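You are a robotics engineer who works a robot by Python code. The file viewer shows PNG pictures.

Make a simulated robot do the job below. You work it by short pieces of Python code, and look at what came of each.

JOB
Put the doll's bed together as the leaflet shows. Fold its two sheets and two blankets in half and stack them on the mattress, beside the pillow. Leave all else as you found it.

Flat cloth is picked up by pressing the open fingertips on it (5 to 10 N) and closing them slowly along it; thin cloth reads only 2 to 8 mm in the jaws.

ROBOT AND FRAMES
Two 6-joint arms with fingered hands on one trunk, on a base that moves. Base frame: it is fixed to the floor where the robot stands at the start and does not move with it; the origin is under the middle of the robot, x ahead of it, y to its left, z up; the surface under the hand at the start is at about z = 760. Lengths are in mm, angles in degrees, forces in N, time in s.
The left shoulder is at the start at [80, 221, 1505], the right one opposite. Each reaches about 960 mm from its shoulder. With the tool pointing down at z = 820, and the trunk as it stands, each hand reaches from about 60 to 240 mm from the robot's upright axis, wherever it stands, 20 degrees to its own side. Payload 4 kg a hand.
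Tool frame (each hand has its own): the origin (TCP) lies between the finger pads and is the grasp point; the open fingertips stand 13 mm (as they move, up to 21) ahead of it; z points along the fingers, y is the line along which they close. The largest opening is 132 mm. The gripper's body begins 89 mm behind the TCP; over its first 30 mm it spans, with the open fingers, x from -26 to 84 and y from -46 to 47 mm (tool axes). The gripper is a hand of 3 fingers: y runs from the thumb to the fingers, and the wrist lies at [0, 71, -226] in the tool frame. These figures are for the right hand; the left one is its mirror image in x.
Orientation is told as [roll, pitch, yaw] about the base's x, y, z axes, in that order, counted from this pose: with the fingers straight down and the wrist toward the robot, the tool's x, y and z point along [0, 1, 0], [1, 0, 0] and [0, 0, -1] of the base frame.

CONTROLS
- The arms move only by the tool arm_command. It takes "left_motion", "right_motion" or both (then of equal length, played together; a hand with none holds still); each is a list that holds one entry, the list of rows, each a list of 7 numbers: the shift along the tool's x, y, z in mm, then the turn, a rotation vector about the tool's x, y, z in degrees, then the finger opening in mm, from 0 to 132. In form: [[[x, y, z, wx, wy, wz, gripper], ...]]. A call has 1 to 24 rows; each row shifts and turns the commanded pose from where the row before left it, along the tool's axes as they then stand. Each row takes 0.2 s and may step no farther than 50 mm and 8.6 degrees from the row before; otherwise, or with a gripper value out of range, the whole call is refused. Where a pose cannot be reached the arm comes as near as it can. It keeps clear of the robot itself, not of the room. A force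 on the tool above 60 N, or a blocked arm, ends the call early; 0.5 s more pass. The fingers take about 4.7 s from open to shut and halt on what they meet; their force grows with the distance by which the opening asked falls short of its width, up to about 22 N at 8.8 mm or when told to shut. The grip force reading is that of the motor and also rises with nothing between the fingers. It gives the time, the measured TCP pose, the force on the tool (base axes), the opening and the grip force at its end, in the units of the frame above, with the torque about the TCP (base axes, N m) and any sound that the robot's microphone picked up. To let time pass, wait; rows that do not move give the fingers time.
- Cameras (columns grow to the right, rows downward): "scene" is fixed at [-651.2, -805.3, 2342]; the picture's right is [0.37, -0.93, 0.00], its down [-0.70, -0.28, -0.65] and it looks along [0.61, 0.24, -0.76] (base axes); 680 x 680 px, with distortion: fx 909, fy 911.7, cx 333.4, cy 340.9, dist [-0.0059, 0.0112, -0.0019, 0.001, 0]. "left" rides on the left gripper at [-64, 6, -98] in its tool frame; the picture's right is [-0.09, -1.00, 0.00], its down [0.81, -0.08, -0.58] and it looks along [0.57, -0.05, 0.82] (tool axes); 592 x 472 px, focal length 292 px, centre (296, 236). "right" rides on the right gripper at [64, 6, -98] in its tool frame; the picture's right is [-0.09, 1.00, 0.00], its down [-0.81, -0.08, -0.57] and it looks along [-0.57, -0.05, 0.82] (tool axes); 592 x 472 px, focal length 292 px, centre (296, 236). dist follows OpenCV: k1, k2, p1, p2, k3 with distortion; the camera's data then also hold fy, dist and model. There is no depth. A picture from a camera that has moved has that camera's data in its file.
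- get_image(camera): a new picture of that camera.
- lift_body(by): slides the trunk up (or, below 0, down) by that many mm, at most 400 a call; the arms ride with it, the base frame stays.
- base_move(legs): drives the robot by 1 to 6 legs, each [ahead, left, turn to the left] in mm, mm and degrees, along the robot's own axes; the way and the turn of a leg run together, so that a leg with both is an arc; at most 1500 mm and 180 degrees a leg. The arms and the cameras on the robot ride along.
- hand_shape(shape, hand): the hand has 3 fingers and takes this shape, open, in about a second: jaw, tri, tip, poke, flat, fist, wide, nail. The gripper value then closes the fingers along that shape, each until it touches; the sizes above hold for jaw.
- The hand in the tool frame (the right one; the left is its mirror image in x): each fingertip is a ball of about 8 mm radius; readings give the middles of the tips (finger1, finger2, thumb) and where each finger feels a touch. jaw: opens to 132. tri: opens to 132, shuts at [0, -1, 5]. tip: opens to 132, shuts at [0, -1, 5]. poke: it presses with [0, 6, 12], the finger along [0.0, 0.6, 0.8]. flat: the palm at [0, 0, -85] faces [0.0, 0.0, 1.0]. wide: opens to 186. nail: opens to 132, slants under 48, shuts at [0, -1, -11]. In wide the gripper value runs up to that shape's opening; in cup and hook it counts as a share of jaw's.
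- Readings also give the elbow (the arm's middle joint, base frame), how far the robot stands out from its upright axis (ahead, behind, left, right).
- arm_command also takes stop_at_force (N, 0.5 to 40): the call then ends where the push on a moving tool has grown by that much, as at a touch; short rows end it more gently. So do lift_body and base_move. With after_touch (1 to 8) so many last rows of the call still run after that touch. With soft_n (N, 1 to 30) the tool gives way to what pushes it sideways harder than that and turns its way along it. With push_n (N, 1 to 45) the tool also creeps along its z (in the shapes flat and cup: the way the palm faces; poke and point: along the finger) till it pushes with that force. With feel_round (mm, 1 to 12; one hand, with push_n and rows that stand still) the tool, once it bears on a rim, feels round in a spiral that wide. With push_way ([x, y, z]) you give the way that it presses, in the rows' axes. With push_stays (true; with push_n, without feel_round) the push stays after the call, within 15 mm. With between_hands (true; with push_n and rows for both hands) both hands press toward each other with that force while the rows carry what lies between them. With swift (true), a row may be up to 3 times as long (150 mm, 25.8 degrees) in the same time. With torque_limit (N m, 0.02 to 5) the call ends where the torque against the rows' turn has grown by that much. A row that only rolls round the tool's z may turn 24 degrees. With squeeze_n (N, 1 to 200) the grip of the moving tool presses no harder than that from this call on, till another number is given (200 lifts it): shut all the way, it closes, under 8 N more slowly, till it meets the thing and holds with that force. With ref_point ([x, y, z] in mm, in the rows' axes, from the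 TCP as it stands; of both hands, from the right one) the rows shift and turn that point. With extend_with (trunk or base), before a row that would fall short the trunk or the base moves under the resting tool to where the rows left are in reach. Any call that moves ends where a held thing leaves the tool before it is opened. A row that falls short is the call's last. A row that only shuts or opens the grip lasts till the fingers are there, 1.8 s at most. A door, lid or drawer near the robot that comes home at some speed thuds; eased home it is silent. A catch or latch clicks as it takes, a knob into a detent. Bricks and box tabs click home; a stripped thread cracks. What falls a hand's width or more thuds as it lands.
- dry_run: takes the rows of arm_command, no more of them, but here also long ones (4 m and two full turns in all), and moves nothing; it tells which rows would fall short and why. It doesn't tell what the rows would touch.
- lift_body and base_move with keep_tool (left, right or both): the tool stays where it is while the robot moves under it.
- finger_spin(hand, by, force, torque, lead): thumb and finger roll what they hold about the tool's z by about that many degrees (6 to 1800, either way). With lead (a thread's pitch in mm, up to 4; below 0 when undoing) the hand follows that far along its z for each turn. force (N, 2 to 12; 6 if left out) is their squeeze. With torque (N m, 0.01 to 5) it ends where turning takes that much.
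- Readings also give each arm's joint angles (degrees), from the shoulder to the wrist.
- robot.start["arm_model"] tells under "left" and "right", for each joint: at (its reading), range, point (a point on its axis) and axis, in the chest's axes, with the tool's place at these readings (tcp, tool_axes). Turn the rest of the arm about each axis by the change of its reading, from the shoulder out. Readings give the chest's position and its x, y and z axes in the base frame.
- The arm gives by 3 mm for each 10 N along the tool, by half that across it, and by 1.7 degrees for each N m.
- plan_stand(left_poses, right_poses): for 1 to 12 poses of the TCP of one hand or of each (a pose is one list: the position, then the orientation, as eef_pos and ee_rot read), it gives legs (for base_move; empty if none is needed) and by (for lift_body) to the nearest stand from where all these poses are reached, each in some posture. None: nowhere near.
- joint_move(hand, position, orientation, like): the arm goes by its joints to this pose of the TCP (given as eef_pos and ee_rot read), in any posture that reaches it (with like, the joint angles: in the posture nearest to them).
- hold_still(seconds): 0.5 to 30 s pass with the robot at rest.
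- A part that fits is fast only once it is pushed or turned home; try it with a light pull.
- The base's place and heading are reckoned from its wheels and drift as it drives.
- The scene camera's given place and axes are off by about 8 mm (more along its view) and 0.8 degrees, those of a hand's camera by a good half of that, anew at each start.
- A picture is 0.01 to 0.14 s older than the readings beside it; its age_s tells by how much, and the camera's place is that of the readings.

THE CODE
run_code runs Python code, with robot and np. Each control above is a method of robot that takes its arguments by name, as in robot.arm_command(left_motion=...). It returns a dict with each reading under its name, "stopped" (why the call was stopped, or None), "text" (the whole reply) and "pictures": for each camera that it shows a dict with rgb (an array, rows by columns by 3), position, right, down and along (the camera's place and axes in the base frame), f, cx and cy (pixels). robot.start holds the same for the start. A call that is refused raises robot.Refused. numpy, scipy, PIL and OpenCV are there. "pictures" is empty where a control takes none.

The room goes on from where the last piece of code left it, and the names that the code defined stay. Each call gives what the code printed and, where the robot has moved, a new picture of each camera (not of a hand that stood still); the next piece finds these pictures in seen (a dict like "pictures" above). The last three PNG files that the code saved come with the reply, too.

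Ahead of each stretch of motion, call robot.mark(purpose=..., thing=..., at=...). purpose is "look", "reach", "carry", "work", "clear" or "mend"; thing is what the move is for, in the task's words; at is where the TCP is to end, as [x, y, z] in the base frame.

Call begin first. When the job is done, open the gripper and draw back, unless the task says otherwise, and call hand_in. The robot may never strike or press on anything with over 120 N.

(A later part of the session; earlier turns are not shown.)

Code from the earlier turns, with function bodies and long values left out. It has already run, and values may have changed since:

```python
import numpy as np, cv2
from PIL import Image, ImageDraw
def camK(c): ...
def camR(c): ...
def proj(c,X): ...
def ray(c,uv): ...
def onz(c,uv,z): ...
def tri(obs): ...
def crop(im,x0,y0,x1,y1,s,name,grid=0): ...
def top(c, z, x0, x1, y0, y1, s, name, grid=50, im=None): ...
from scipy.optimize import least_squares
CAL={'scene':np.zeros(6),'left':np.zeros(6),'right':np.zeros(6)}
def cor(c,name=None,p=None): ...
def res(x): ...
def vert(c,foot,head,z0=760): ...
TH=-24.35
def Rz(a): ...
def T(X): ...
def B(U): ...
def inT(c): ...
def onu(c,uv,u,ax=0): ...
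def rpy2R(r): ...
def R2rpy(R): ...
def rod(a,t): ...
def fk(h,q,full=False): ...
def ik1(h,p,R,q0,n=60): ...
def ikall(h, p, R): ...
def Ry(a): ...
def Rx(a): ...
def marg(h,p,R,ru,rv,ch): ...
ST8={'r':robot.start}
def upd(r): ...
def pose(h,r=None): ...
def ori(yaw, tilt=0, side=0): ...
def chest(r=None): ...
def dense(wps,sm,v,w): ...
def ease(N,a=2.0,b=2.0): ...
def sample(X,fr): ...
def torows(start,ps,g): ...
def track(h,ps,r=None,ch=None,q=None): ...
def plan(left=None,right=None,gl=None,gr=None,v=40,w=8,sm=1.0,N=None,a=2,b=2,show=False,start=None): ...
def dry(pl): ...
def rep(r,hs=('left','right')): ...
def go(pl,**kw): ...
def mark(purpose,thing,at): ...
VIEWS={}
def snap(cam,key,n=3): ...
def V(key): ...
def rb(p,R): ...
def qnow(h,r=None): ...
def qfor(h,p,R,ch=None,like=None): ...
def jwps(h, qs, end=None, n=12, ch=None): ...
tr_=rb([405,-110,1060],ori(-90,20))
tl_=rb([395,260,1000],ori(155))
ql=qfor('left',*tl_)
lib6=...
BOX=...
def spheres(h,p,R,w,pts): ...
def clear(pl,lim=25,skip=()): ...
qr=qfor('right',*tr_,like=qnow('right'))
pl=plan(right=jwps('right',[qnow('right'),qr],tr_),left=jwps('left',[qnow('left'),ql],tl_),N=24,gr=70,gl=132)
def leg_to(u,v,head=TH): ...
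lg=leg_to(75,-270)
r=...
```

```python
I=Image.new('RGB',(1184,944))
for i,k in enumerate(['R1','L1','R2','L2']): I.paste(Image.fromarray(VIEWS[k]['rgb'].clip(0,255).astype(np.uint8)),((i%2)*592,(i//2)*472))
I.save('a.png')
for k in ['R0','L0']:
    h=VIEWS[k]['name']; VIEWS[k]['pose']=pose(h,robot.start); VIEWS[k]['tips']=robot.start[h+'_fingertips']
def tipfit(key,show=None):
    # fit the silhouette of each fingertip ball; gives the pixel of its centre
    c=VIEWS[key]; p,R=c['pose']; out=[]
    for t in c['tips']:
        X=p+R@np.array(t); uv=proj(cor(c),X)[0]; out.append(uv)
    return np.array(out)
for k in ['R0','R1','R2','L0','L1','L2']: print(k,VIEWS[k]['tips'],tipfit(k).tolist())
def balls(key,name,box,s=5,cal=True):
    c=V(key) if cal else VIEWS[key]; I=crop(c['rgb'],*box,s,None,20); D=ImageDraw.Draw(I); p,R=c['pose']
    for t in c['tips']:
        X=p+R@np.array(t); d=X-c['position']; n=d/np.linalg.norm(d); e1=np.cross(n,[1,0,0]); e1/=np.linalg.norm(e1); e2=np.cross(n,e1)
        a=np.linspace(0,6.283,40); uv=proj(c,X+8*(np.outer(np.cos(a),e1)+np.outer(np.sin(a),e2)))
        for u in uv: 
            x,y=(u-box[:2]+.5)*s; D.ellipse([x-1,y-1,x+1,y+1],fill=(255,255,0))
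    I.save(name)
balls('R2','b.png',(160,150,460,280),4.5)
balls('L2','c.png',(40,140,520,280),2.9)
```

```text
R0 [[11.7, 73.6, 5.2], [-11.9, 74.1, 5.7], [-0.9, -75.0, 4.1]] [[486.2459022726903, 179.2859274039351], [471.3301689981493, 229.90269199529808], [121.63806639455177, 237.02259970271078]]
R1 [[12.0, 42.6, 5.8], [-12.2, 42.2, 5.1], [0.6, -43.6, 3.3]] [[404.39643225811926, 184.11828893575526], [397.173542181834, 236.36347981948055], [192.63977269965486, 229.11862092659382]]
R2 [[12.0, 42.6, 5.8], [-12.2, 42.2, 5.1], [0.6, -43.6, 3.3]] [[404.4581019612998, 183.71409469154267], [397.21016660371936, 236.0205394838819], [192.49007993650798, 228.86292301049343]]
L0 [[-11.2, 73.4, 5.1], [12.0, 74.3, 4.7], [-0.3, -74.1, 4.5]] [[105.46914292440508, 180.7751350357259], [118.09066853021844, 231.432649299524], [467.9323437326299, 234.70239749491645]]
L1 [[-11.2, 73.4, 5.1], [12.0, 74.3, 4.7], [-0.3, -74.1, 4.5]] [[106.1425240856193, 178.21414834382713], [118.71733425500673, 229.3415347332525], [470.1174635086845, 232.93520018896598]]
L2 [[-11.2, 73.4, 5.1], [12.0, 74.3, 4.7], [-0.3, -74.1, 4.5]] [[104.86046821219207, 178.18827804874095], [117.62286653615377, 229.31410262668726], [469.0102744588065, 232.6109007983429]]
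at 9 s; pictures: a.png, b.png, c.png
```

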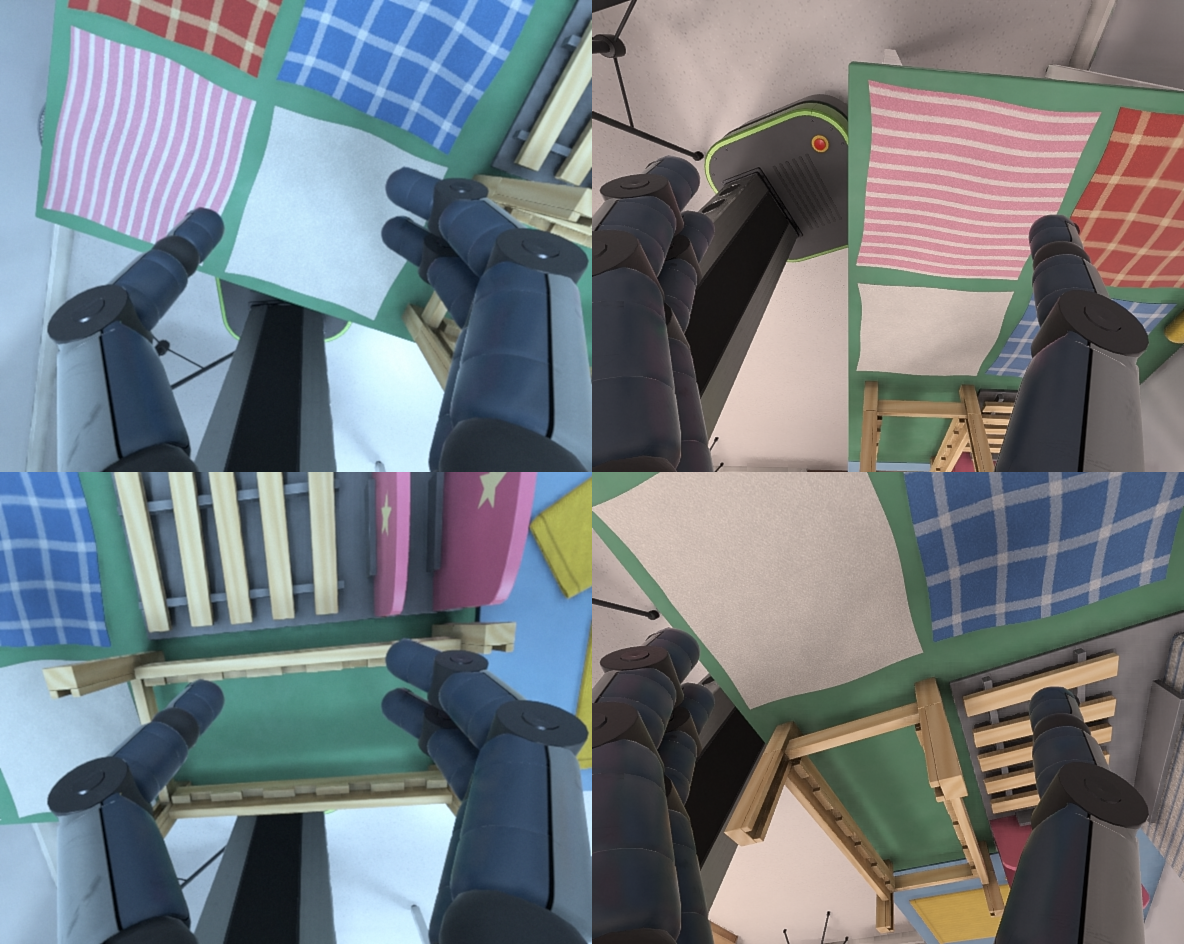

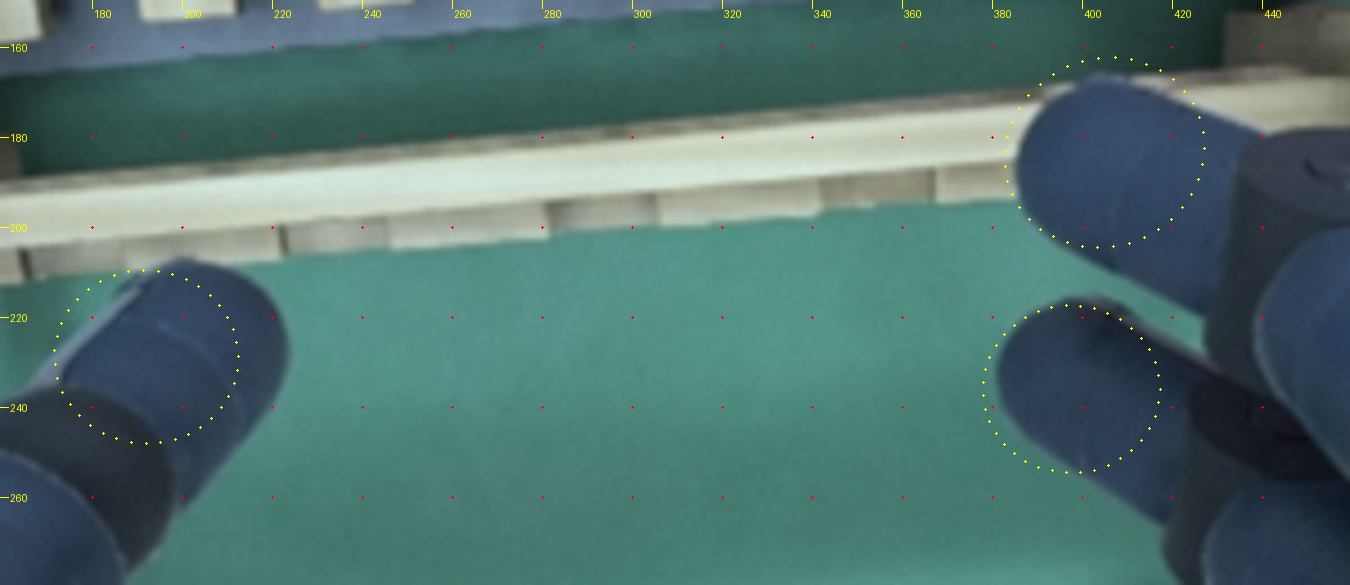

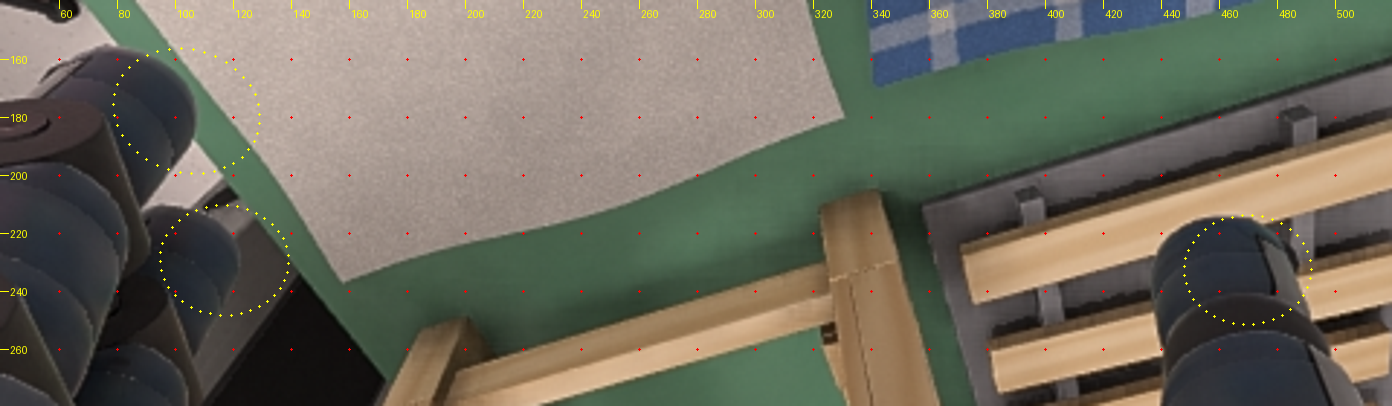

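```python
lib7=r'''
STAND={}   # view key -> stand number
DRIFT={}   # stand -> [du,dv,dyaw]: true(world) = Rz(dyaw)(told-C0)+C0+d
NOISE={}
C0=np.array([400.,-300,0])
def warp(c,d):
    R=Rz(d[2]); e=dict(c); e['position']=R@(np.array(c['position'])-C0)+C0+[d[0],d[1],0]
    for k in ('right','down','along'): e[k]=R@c[k]
    return e
def V(key,cal=None,drift=None,noise=None):
    c=VIEWS[key]; p=(cal or CAL)[c['name']]+(NOISE if noise is None else noise).get(key,0)
    c=cor(c,p=p); d=(drift or DRIFT).get(STAND.get(key))
    return c if d is None or c['name']=='scene' else warp(c,d)
def rect(c,z,u,v,half,s=1.5):
    n=int(2*half*s); g=(np.arange(n)-(n-1)/2)/s; Vg,Ug=np.meshgrid(v-g,u-g)
    uv=proj(c,np.c_[Ug.ravel(),Vg.ravel(),np.full(Ug.size,z)]).astype(np.float32)
    ok=(uv[:,0]>1)&(uv[:,0]<c['rgb'].shape[1]-2)&(uv[:,1]>1)&(uv[:,1]<c['rgb'].shape[0]-2)
    return cv2.remap(c['rgb'].astype(np.float32).mean(2),uv[:,0].reshape(n,n),uv[:,1].reshape(n,n),cv2.INTER_LINEAR),ok.mean()
def match(ca,cb,u,v,z=761,half=18,sr=12,s=1.5):
    a,oa=rect(ca,z,u,v,half,s); b,ob=rect(cb,z,u,v,half+sr,s)
    if oa<1 or ob<.8: return None
    a=cv2.GaussianBlur(a,(0,0),1.5); b=cv2.GaussianBlur(b,(0,0),1.5)
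    m=cv2.matchTemplate(b,a,cv2.TM_CCOEFF_NORMED); i,j=np.unravel_index(m.argmax(),m.shape)
    if min(i,j)==0 or i==m.shape[0]-1 or j==m.shape[1]-1: return None
    di=.5*(m[i-1,j]-m[i+1,j])/(m[i-1,j]-2*m[i,j]+m[i+1,j]); dj=.5*(m[i,j-1]-m[i,j+1])/(m[i,j-1]-2*m[i,j]+m[i,j+1])
    c=(m.shape[0]-1)/2
    return m.max(),np.array([u-(i+di-c)/s,v-(j+dj-c)/s,z])
'''
open('lib7.py','w').write(lib7); exec(lib7)
STAND.update(R0=0,L0=0,R1=0,L1=0,R2=1,L2=1)
I=Image.new('RGB',(1400,1300))
for i,k in enumerate(['R1','L1','R2','L2']): I.paste(top(V(k),761,200,850,-250,450,1,None),((i%2)*700,(i//2)*650))
I.save('a.png')
top(V('S0'),761,200,850,-250,450,1,'b.png')
```

```text
at 9 s; pictures: a.png, b.png
```

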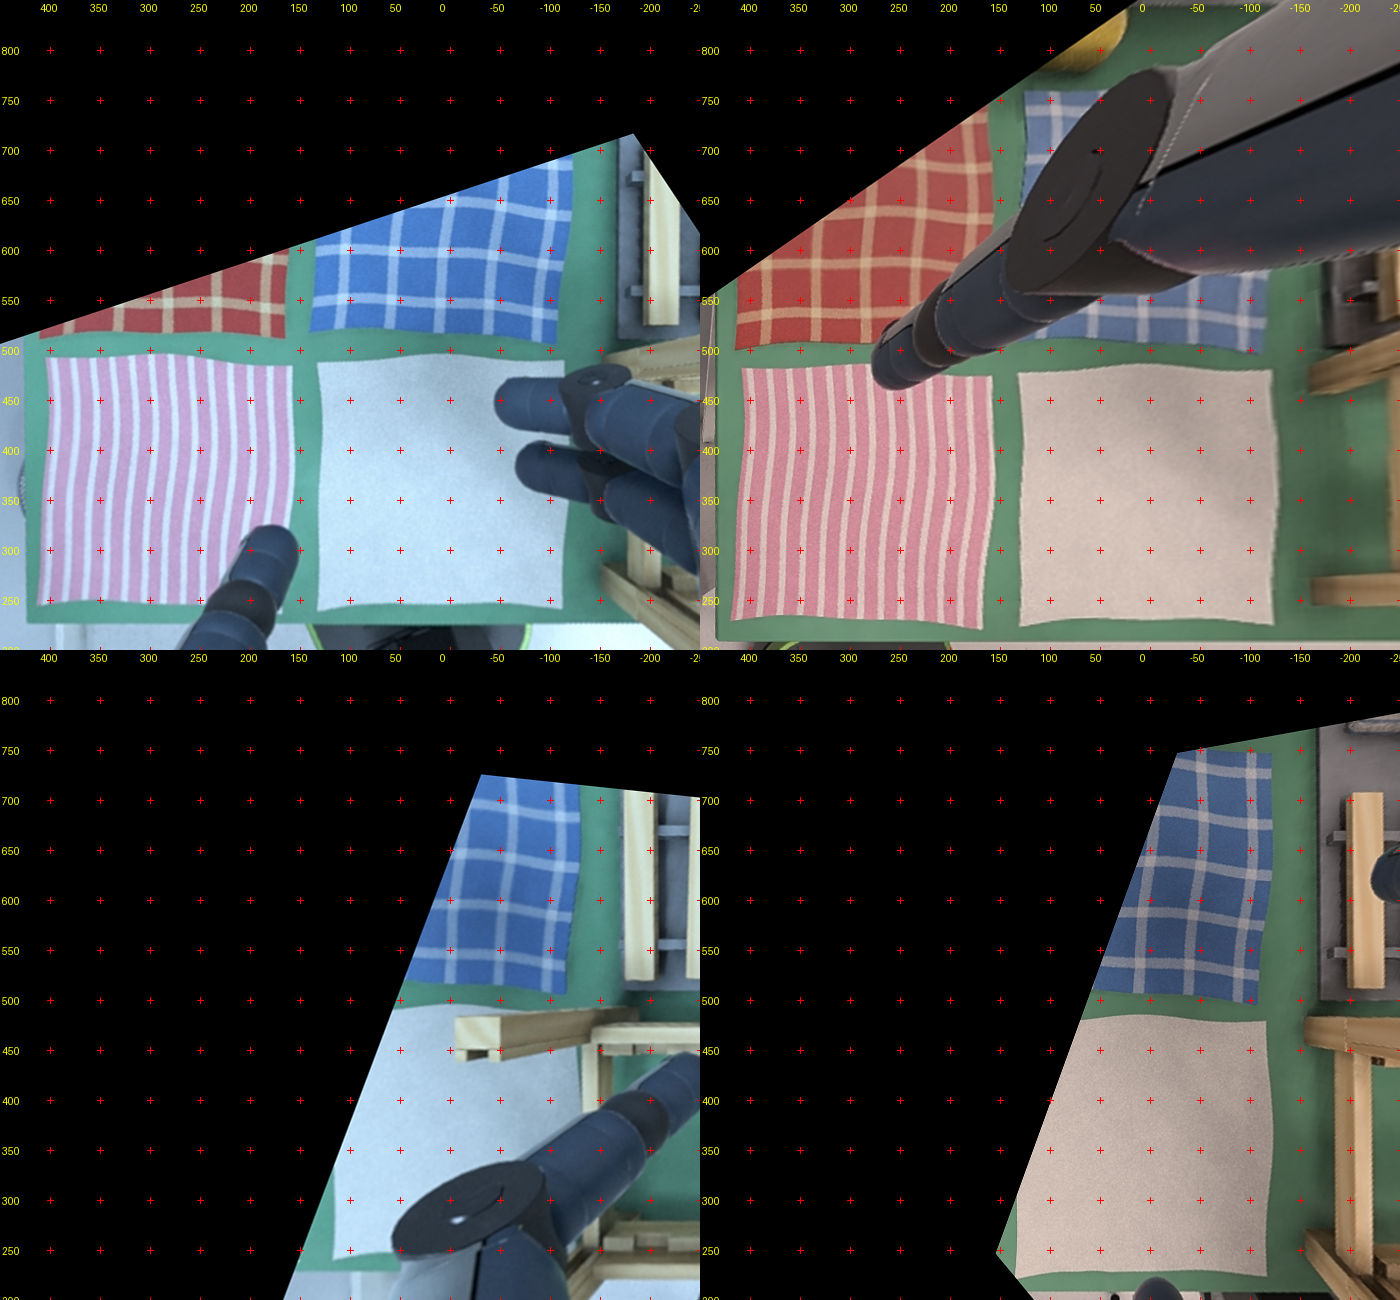

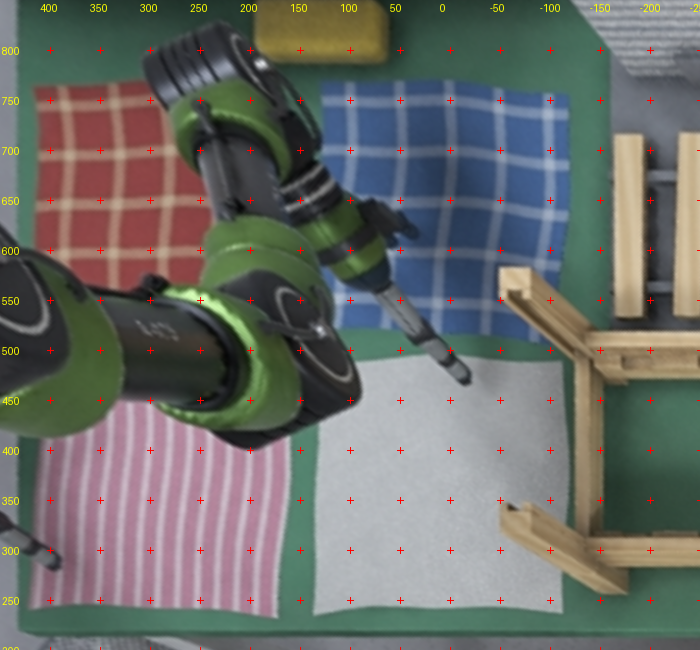

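```python
def rect(c,z,u,v,half,s=1.5):
    n=int(2*half*s); g=(np.arange(n)-(n-1)/2)/s; Vg,Ug=np.meshgrid(v-g,u-g)
    uv=proj(c,np.c_[Ug.ravel(),Vg.ravel(),np.full(Ug.size,z)]).astype(np.float32)
    ok=(uv[:,0]>1)&(uv[:,0]<c['rgb'].shape[1]-2)&(uv[:,1]>1)&(uv[:,1]<c['rgb'].shape[0]-2)
    return cv2.remap(c['rgb'].astype(np.float32),uv[:,0].reshape(n,n),uv[:,1].reshape(n,n),cv2.INTER_LINEAR),ok.mean()
feats=[(552,110),(553,57),(552,3),(548,-39),(540,-92),(600,108),(600,52),(600,2),(595,-45),(586,-97),(648,-1),(644,-54),(636,-106),(245,412),(493,403),(485,158),(487,132),(240,133),(242,-112),(490,-114),(520,140),(506,-107),(512,165),(548,282),(548,232),(544,178)]
PT={}  # free points: name -> dict(obs=[(view,uv)], z=offset over the table or None)
for i,(u,v) in enumerate(feats):
    obs=[('R1',proj(V('R1'),[u,v,761])[0])]; s=''
    for k in ['S0','R0','L0','L1','R2','L2']:
        m=match(V('R1'),V(k),u,v,half=14,sr=22)
        if m and m[0]>.88: obs.append((k,proj(V(k),m[1])[0])); s+=' %s %.2f %s'%(k,m[0],(m[1][:2]-[u,v]).round().tolist())
    print((u,v),s)
    if len(obs)>1: PT['f%d'%i]=dict(obs=obs,z=1.0)
```

```text
(552, 110) 
(553, 57)  R0 0.97 [-0.0, 2.0]
(552, 3)  S0 0.93 [-1.0, 3.0] R0 0.95 [-0.0, 3.0] L1 0.95 [-10.0, -3.0] R2 0.98 [-1.0, -11.0] L2 0.98 [-10.0, 1.0]
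(548, -39)  R0 0.97 [-0.0, 4.0] L1 0.99 [-9.0, -4.0] R2 0.98 [-1.0, -10.0] L2 0.98 [-10.0, -0.0]
(540, -92)  R0 0.99 [-0.0, 5.0] L1 0.99 [-9.0, -5.0] R2 0.97 [-1.0, -10.0] L2 0.97 [-10.0, -1.0]
(600, 108) 
(600, 52)  R0 0.97 [-1.0, 2.0]
(600, 2)  S0 0.96 [-0.0, 3.0] R0 0.96 [-1.0, 3.0] L2 0.99 [-10.0, 1.0]
(595, -45)  R0 0.94 [-2.0, 4.0] R2 0.99 [-1.0, -10.0] L2 0.99 [-10.0, -0.0]
(586, -97)  R0 0.97 [-1.0, 5.0] R2 0.99 [-1.0, -9.0] L2 0.98 [-10.0, -1.0]
(648, -1) 
(644, -54)  S0 0.95 [-0.0, 2.0] R0 0.93 [-3.0, 4.0] R2 0.99 [-2.0, -9.0] L2 0.99 [-9.0, 0.0]
(636, -106)  S0 0.98 [-0.0, 3.0] R0 0.98 [-3.0, 6.0] R2 0.99 [-2.0, -8.0] L2 0.98 [-9.0, -0.0]
(245, 412)  S0 0.98 [-4.0, 8.0] L0 0.95 [-2.0, 10.0]
(493, 403)  L1 0.99 [-11.0, 4.0]
(485, 158)  L1 0.99 [-10.0, 0.0]
(487, 132)  L1 0.99 [-10.0, -1.0]
(240, 133)  S0 0.99 [-4.0, 4.0] L1 0.98 [-15.0, -2.0]
(242, -112)  S0 0.99 [-4.0, 0.0] L1 0.99 [-16.0, -11.0] L2 0.98 [-18.0, -4.0]
(490, -114)  R0 0.99 [1.0, 7.0] L1 0.97 [-10.0, -8.0] L2 0.96 [-11.0, -2.0]
(520, 140) 
(506, -107)  R0 0.93 [1.0, 6.0] R2 0.94 [1.0, -9.0] L2 0.93 [-10.0, -1.0]
(512, 165) 
(548, 282) 
(548, 232) 
(544, 178)
at 9 s; pictures: none, as the robot has not moved
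```

```python
lib8=r'''
PAR={}  # name -> [value, prior mean, prior sigma]
def par(n,v,s): PAR[n]=[v,v,s]
MOBS=[] # (view, expr, uv, sigma)
def bedpt(P,x,y,z,k=''):
    a=np.radians(P['psi'+k]); return np.array([P['cu'+k]+x*np.cos(a)-y*np.sin(a),P['cv'+k]+x*np.sin(a)+y*np.cos(a),P['z0']+z])
def ev(e,P):
    return np.array(eval(e,{'b':lambda x,y,z,k='':bedpt(P,x,y,z,k),'np':np},P),float)
EXTRA=[]
def solve(verbose=True,thr=1.5):
    names=list(PAR); keys=sorted({o[0] for o in MOBS}|{k for p in PT.values() for k,_ in p['obs']}); hk=[k for k in keys if VIEWS[k]['name']!='scene']
    stands=sorted({STAND[k] for k in hk}-{REF}); pn=list(PT)
    for n in pn:
        if 'X' not in PT[n]:
            o=PT[n]['obs']; PT[n]['X']=onz(V(o[0][0]),o[0][1],760+PT[n]['z'])[0] if PT[n].get('z') is not None else tri([(V(k),uv) for k,uv in o])[0]
    code={o[1]:compile(o[1],'e','eval') for o in MOBS}
    x0=np.concatenate([[PAR[n][0] for n in names],CAL['scene'],CAL['right'],CAL['left']]+[DRIFT.get(s,np.zeros(3)) for s in stands]+[NOISE.get(k,np.zeros(6)) for k in hk]+[PT[n]['X'] for n in pn])
    def unpack(x):
        i=len(names); P=dict(zip(names,x[:i])); cal={'scene':x[i:i+6],'right':x[i+6:i+12],'left':x[i+12:i+18]}; i+=18
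        dr={s:x[i+3*j:i+3*j+3] for j,s in enumerate(stands)}; i+=3*len(stands); dr[REF]=np.zeros(3)
        nz={k:x[i+6*j:i+6*j+6] for j,k in enumerate(hk)}; i+=6*len(hk)
        return P,cal,dr,nz,x[i:].reshape(-1,3)
    byv={k:([o for o in MOBS if o[0]==k],[(j,uv) for j,n in enumerate(pn) for kk,uv in PT[n]['obs'] if kk==k]) for k in keys}
    def res(x,lab=None):
        P,cal,dr,nz,X=unpack(x); r=[np.array([(P[n]-PAR[n][1])/PAR[n][2] for n in names])]
        r+=[cal['scene']/np.array([10,10,14,.8,.8,.8])]+[cal[h]/np.array([4,4,5,.5,.5,.5]) for h in ('right','left')]
        r+=[dr[s]/np.array([15,15,1.5]) for s in stands]+[nz[k]/np.array([.6,.6,.6,.12,.12,.12]) for k in hk]
        r.append(np.array([(X[j,2]-P['z0']-PT[n]['z'])/.5 for j,n in enumerate(pn) if PT[n].get('z') is not None]))
        E={e:ev(c,P) for e,c in code.items()}
        for k in keys:
            c=V(k,cal,dr,nz); mo,po=byv[k]; s0=.4 if c['name']=='scene' else .7
            d=proj(c,[E[o[1]] for o in mo]+[X[j] for j,_ in po])-np.array([o[2] for o in mo]+[uv for _,uv in po])
            if lab is not None: lab+=[(k,n,dd) for n,dd in zip([o[1] for o in mo]+[pn[j] for j,_ in po],d)]
            r.append((d/s0/np.array([o[3] for o in mo]+[1]*len(po))[:,None]).ravel())
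        for f in EXTRA: r.append(np.atleast_1d(f(P,cal,dr,nz)))
        return np.concatenate(r)
    so=least_squares(res,x0,loss='soft_l1',f_scale=2.,max_nfev=15,x_scale='jac')
    P,cal,dr,nz,X=unpack(so.x); sd=np.sqrt(np.diag(np.linalg.pinv(so.jac.T@so.jac)))
    for n in names: PAR[n][0]=P[n]
    CAL.update(cal); DRIFT.update(dr); NOISE.update(nz)
    for j,n in enumerate(pn): PT[n]['X']=X[j]
    lab=[]; res(so.x,lab)
    if verbose:
        print('cost %.0f n %d'%(so.cost,len(lab))); print(', '.join('%s %.1f(%.1f)'%(n,P[n],s) for n,s in zip(names,sd)))
        for j,h in enumerate(('scene','right','left')): print(h,[round(float(t),2) for t in cal[h]],sd[len(names)+6*j:len(names)+6*j+6].round(2).tolist())
        print('drift',{s:d.round(2).tolist() for s,d in dr.items()})
        print('outliers',[(k,n,d.round(1).tolist()) for k,n,d in lab if np.abs(d).max()>thr])
    return P
def mo(view,*L,s=1):
    for e,uv in L: MOBS.append((view,e,np.array(uv,float),s))
'''
open('lib8.py','w').write(lib8); exec(lib8)
REF=1
for n,v,s in [('z0',760,3),('cu',375,30),('cv',-370,30),('psi',0,2),('a',202,10),('bo',119,10),('bi',91,10),('bg',98,10),('hp',14,5),('hg',6.5,3),('zH',168,20),('zF',122,20),
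 ('ri',92,10),('ro',104,10),('zR',75,20),('li',82,10),('zT',58,20),('pitch',72,10),('hn',15,5),('zC',56,20),('hc',7,5)]: par(n,v,s)
mo('R2',('b(bo,a+hp,zH)',(42.3,196)),('b(bo,a-hp,zH)',(71.3,193.3)),('b(bi,a+hp,zH)',(51.5,226)),('b(bi,a-hp,zH)',(79.5,223.5)),('b(bg,a+hg,zH)',(56.3,217.6)),('b(bg,a-hg,zH)',(70,216.3)),('b(bi,a+hg,zH)',(58.3,225.3)),('b(bi,a-hg,zH)',(72.3,224)),
('b(bo,-a+hp,zF)',(485.3,151.3)),('b(bo,-a-hp,zF)',(515.5,149.3)),('b(bi,-a-hp,zF)',(512.8,178.8)),('b(bi,-a+hp,zF)',(483.7,181.3)),('b(bg,-a+hg,zF)',(491.3,172.6)),('b(bg,-a-hg,zF)',(505.5,171.5)),('b(bi,-a-hg,zF)',(505,179.3)),('b(bi,-a+hg,zF)',(490.5,180.8)),
('b(bo,a-hp,0)',(161.7,178.5)),('b(bo,-a+hp,0)',(431.5,152)),('b(ri,a-hp,zR)',(136.3,206.3)),('b(ro,a-hp,zR)',(134,195)),('b(ro,-a+hp,zR)',(460,166.3)),('b(-ri,a-hp,zR)',(168.3,338.5)),('b(-ro,a-hp,zR)',(171,345.8)),('b(-ri,-a+hp,zR)',(451,322.3)),('b(-ro,-a+hp,zR)',(450,330)))
for i,(l,r_) in enumerate([((190,321.7),(210.3,321)),((241.3,319.7),(262.7,318.3)),((294.3,316.7),(315.7,315)),((348.5,313.3),(370.5,311.5)),((404,309.7),(426.5,308.3))]):
    mo('R2',('b(-li,%d*pitch+hn,zT)'%(2-i),l),('b(-li,%d*pitch-hn,zT)'%(2-i),r_))
for i,(l,r_) in enumerate([((164.5,212),(187.5,210)),((221.7,207),(246.3,204.7)),((281.5,202),(306,199.7)),((342,197.3),(367.5,194.7))]):
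    mo('R2',('b(li,%d*pitch+hn,zT)'%(2-i),l),('b(li,%d*pitch-hn,zT)'%(2-i),r_))
mo('L2',('b(bo,a+hp,zH)',(369,302.5)),('b(bo,a-hp,zH)',(375,323)),('b(bi,a+hp,zH)',(338.5,315.3)),('b(bi,a-hp,zH)',(344.5,329.5)),('b(-bo,a+hp,zH)',(132,359.7)),('b(-bo,a-hp,zH)',(147.7,373.3)),('b(-bi,a+hp,zH)',(155.5,353.3)),('b(-bi,a-hp,zH)',(171.3,368.3)),('b(-bi,a+hg,zH)',(159.3,357.7)),('b(-bi,a-hg,zH)',(167.3,365)),
('b(bo,a+hp,0)',(342.5,204.5)),('b(bi,a+hp,0)',(322.5,210.7)),('b(-bo,a+hp,0)',(184.5,253.7)),('b(-bi,a+hp,0)',(200.7,248.5)),('b(-bo,-a+hp,zF)',(283.7,456)),('b(-bo,-a-hp,zF)',(286,460.3)),('b(-bi,-a-hp,zF)',(300.5,458.5)),('b(bi,-a-hp,zF)',(398,444)),('b(-bi,a+hc,zC)',(192.3,279)),('b(-bi,a-hc,zC)',(196.5,287)),('b(-ro,-a+hp,zR)',(290,428)),('b(ro,-a+hp,zR)',(396.3,411)),
('b(-li,2*pitch-hn,zT)',(227,317.5)),('b(-li,1*pitch-hn,zT)',(249,347)),('b(-li,0*pitch-hn,zT)',(268,372)),('b(-li,-1*pitch-hn,zT)',(284,392.7)),('b(-li,-2*pitch-hn,zT)',(297.3,410.8)))
mo('S0',('b(-bo,a+hp,zH)',(211.3,445)),('b(-bi,a+hp,zH)',(222,437)),('b(-bi,a-hp,zH)',(231.5,445.5)),('b(-bo,a-hp,zH)',(220.5,454)),('b(bi,a+hp,zH)',(294.5,385.8)),('b(bo,a+hp,zH)',(304.8,377.7)),('b(bo,a-hp,zH)',(314.5,385.8)),('b(bi,a-hp,zH)',(303.7,393.3)),
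('b(-bo,-a+hp,zF)',(362,606.5)),('b(-bi,-a+hp,zF)',(373.3,595.3)),('b(-bi,-a-hp,zF)',(384.7,606.3)),('b(-bo,-a-hp,zF)',(373.3,616.5)),('b(bi,-a+hp,zF)',(444.3,531)),('b(bo,-a+hp,zF)',(454.8,521.3)),('b(bo,-a-hp,zF)',(466.2,531.5)),('b(bi,-a-hp,zF)',(455.5,541.5)),
('b(-bo,a-hp,0)',(226.7,501.8)),('b(bi,a-hp,0)',(304.5,442.5)),('b(-bo,-a-hp,0)',(370,646.3)),('b(bi,-a-hp,0)',(448.5,573)))
PT['s1nl']=dict(obs=[('R0',(215,391)),('S0',(324,421.3)),('R2',(148.5,159.8)),('L2',(371.7,228))])
PT['s1nr']=dict(obs=[('R0',(211,408)),('S0',(333,428.3)),('R2',(168.3,158)),('L2',(375,244.3))])
PT['s1fl']=dict(obs=[('R0',(415,426)),('S0',(383.5,375.8))])
PT['s1fr']=dict(obs=[('R0',(400,438)),('S0',(392.5,383.3))])
PT['s2nl']=dict(obs=[('S0',(343.5,437.5)),('R2',(191,154.3)),('L2',(381.5,260.5))])
PT['s2nr']=dict(obs=[('R2',(212.3,152.8)),('L2',(384,274.5))])
PT['s5nr']=dict(obs=[('R2',(337.5,140.3)),('L2',(401,341.3))])
PT['s5nl']=dict(obs=[('R2',(315,142.3)),('L2',(399,331))])
import time; t=time.time(); P=solve(); print(time.time()-t)
for n in PT:
    if n[0]=='s': print(n,PT[n]['X'])
```

```text
cost 64 n 177
z0 759.3(2.2), cu 373.4(1.1), cv -371.1(1.1), psi 0.1(0.2), a 202.6(0.6), bo 118.7(0.4), bi 91.2(0.3), bg 98.7(0.5), hp 13.6(0.1), hg 6.7(0.2), zH 169.0(0.6), zF 123.9(0.7), ri 92.2(0.7), ro 104.4(0.5), zR 78.3(0.7), li 79.2(0.3), zT 63.6(0.7), pitch 73.9(0.3), hn 15.0(0.2), zC 58.3(1.1), hc 6.8(0.8)
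scene [1.79, 1.09, -0.09, 0.28, 0.29, -1.02] [4.3, 3.28, 4.96, 0.09, 0.13, 0.14]
right [-1.56, -0.01, -3.92, -0.38, -0.22, -0.08] [1.0, 1.34, 1.93, 0.13, 0.12, 0.16]
left [5.52, -1.04, 2.38, 0.24, 0.4, 0.13] [1.25, 1.47, 2.05, 0.12, 0.15, 0.16]
drift {0: [-0.01, -1.97, 0.03], 1: [0.0, 0.0, 0.0]}
outliers [('L2', 'b(bi,a+hp,zH)', [-1.4, -4.9]), ('L2', 'b(-bo,-a-hp,zF)', [1.7, 0.4])]
1.7252397537231445
s1nl [ 517.9 -183.3  787.7]
s1nr [ 518.6 -210.1  788.5]
s1fl [ 697.  -182.8  788.3]
s1fr [ 697.7 -210.2  788.1]
s2nl [ 520.1 -241.   787.5]
s2nr [ 519.2 -268.7  787. ]
s5nr [ 519.3 -431.   788.5]
s5nl [ 519.9 -402.6  787.9]
at 9 s; pictures: none, as the robot has not moved
```

```python
MOBS[:]=[o for o in MOBS if not(o[0]=='L2' and o[1]=='b(bi,a+hp,zH)')]
c=V('R2'); print(onz(c,[(432.5,138.5),(373.5,143.7)],763)); print(onu(c,[(489,131.5),(500,130.7),(389,143),(400.5,142)],511))
print(onu(V('S0'),[(532,454),(513,466.5),(497,479.5),(478,497),(465,512),(521.5,490)],-566,1))
RB=ori(-90,20)
pl=plan(right=[([606,-561,985],RB)],gr=44); clear(pl,40)
mark('reach','headboard',[606,-561,985])
r=go(pl); snap('right','R3')
crop(VIEWS['R3']['rgb'],0,0,592,472,2.3,'a.png',20)
```

```text
[[ 510.5 -558.6  763. ]
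 [ 511.1 -481.2  763. ]]
[[ 511.  -575.2  859.9]
 [ 511.  -596.6  842.2]
 [ 511.  -527.9  663.5]
 [ 511.  -552.2  644.8]]
[[ 705.4 -566.   893.6]
 [ 642.7 -566.   915.3]
 [ 595.  -566.   921.7]
 [ 542.2 -566.   919.8]
 [ 509.4 -566.   905.1]
 [ 710.  -566.   759.6]]
right N 8 step 38.0 0.0 ikerr 0.2 margins [ 88.  51.  12. 119.  15.  71.] dq 6.0 qend [  19.    4.  103.   45. -100.   74.]
right clearance {}
arm to arm (280, 'flange', 'finger', 0)
right T [ 606.2 -560.2  985.2] rpy [ 20.    0.  -90.3] F [-0.3  1.5 -0.2] M [-238.  -31.  -90.] w 43.7 gf 0.1 q [19.7, 3.1, 0.0, 104.1, 44.9, -100.5, 74.4]
t 10.9 stopped: None chest z 1505.1 {"right joints allow a turn about the tool's z of": [90.0, -20.0]}
at 11 s; pictures: scene, right, a.png
```

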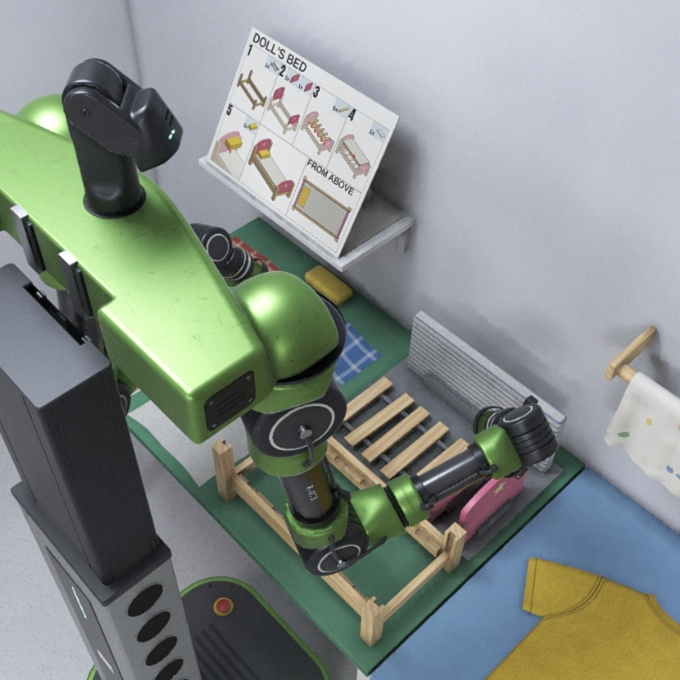

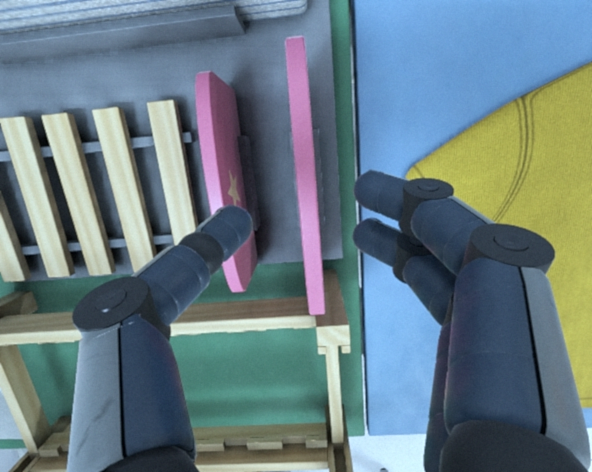

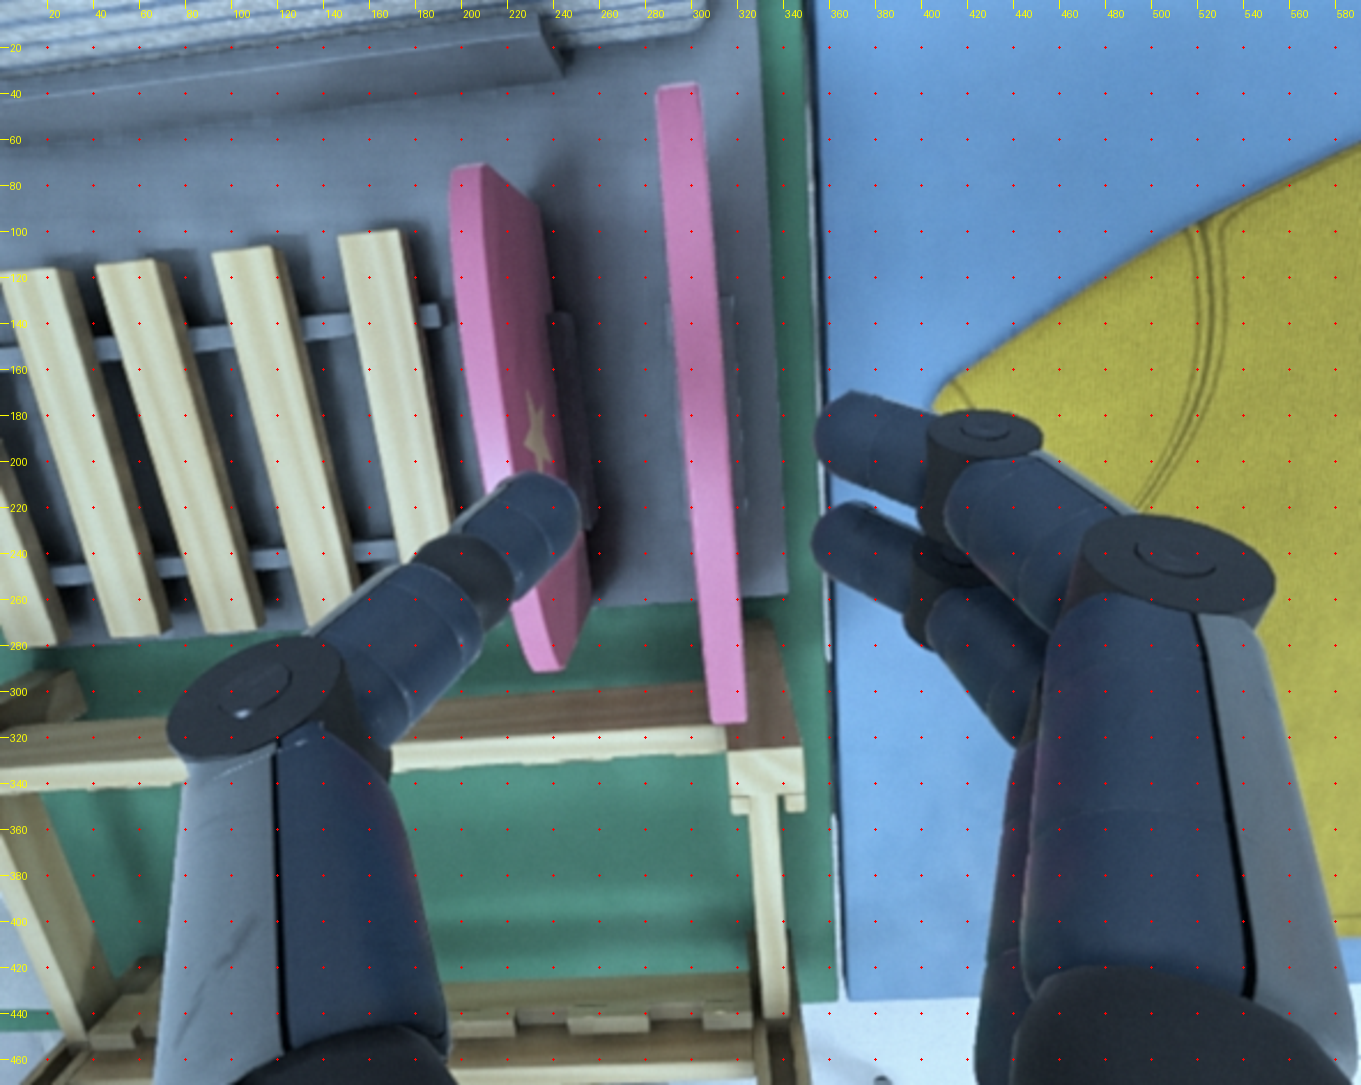

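```python
im=VIEWS['R3']['rgb']
crop(im,180,20,330,130,8,'a.png',10)
crop(im,210,250,370,460,6,'b.png',10)
crop(im,0,90,200,300,6,'c.png',10)
```

```text
at 11 s; pictures: a.png, b.png, c.png
```

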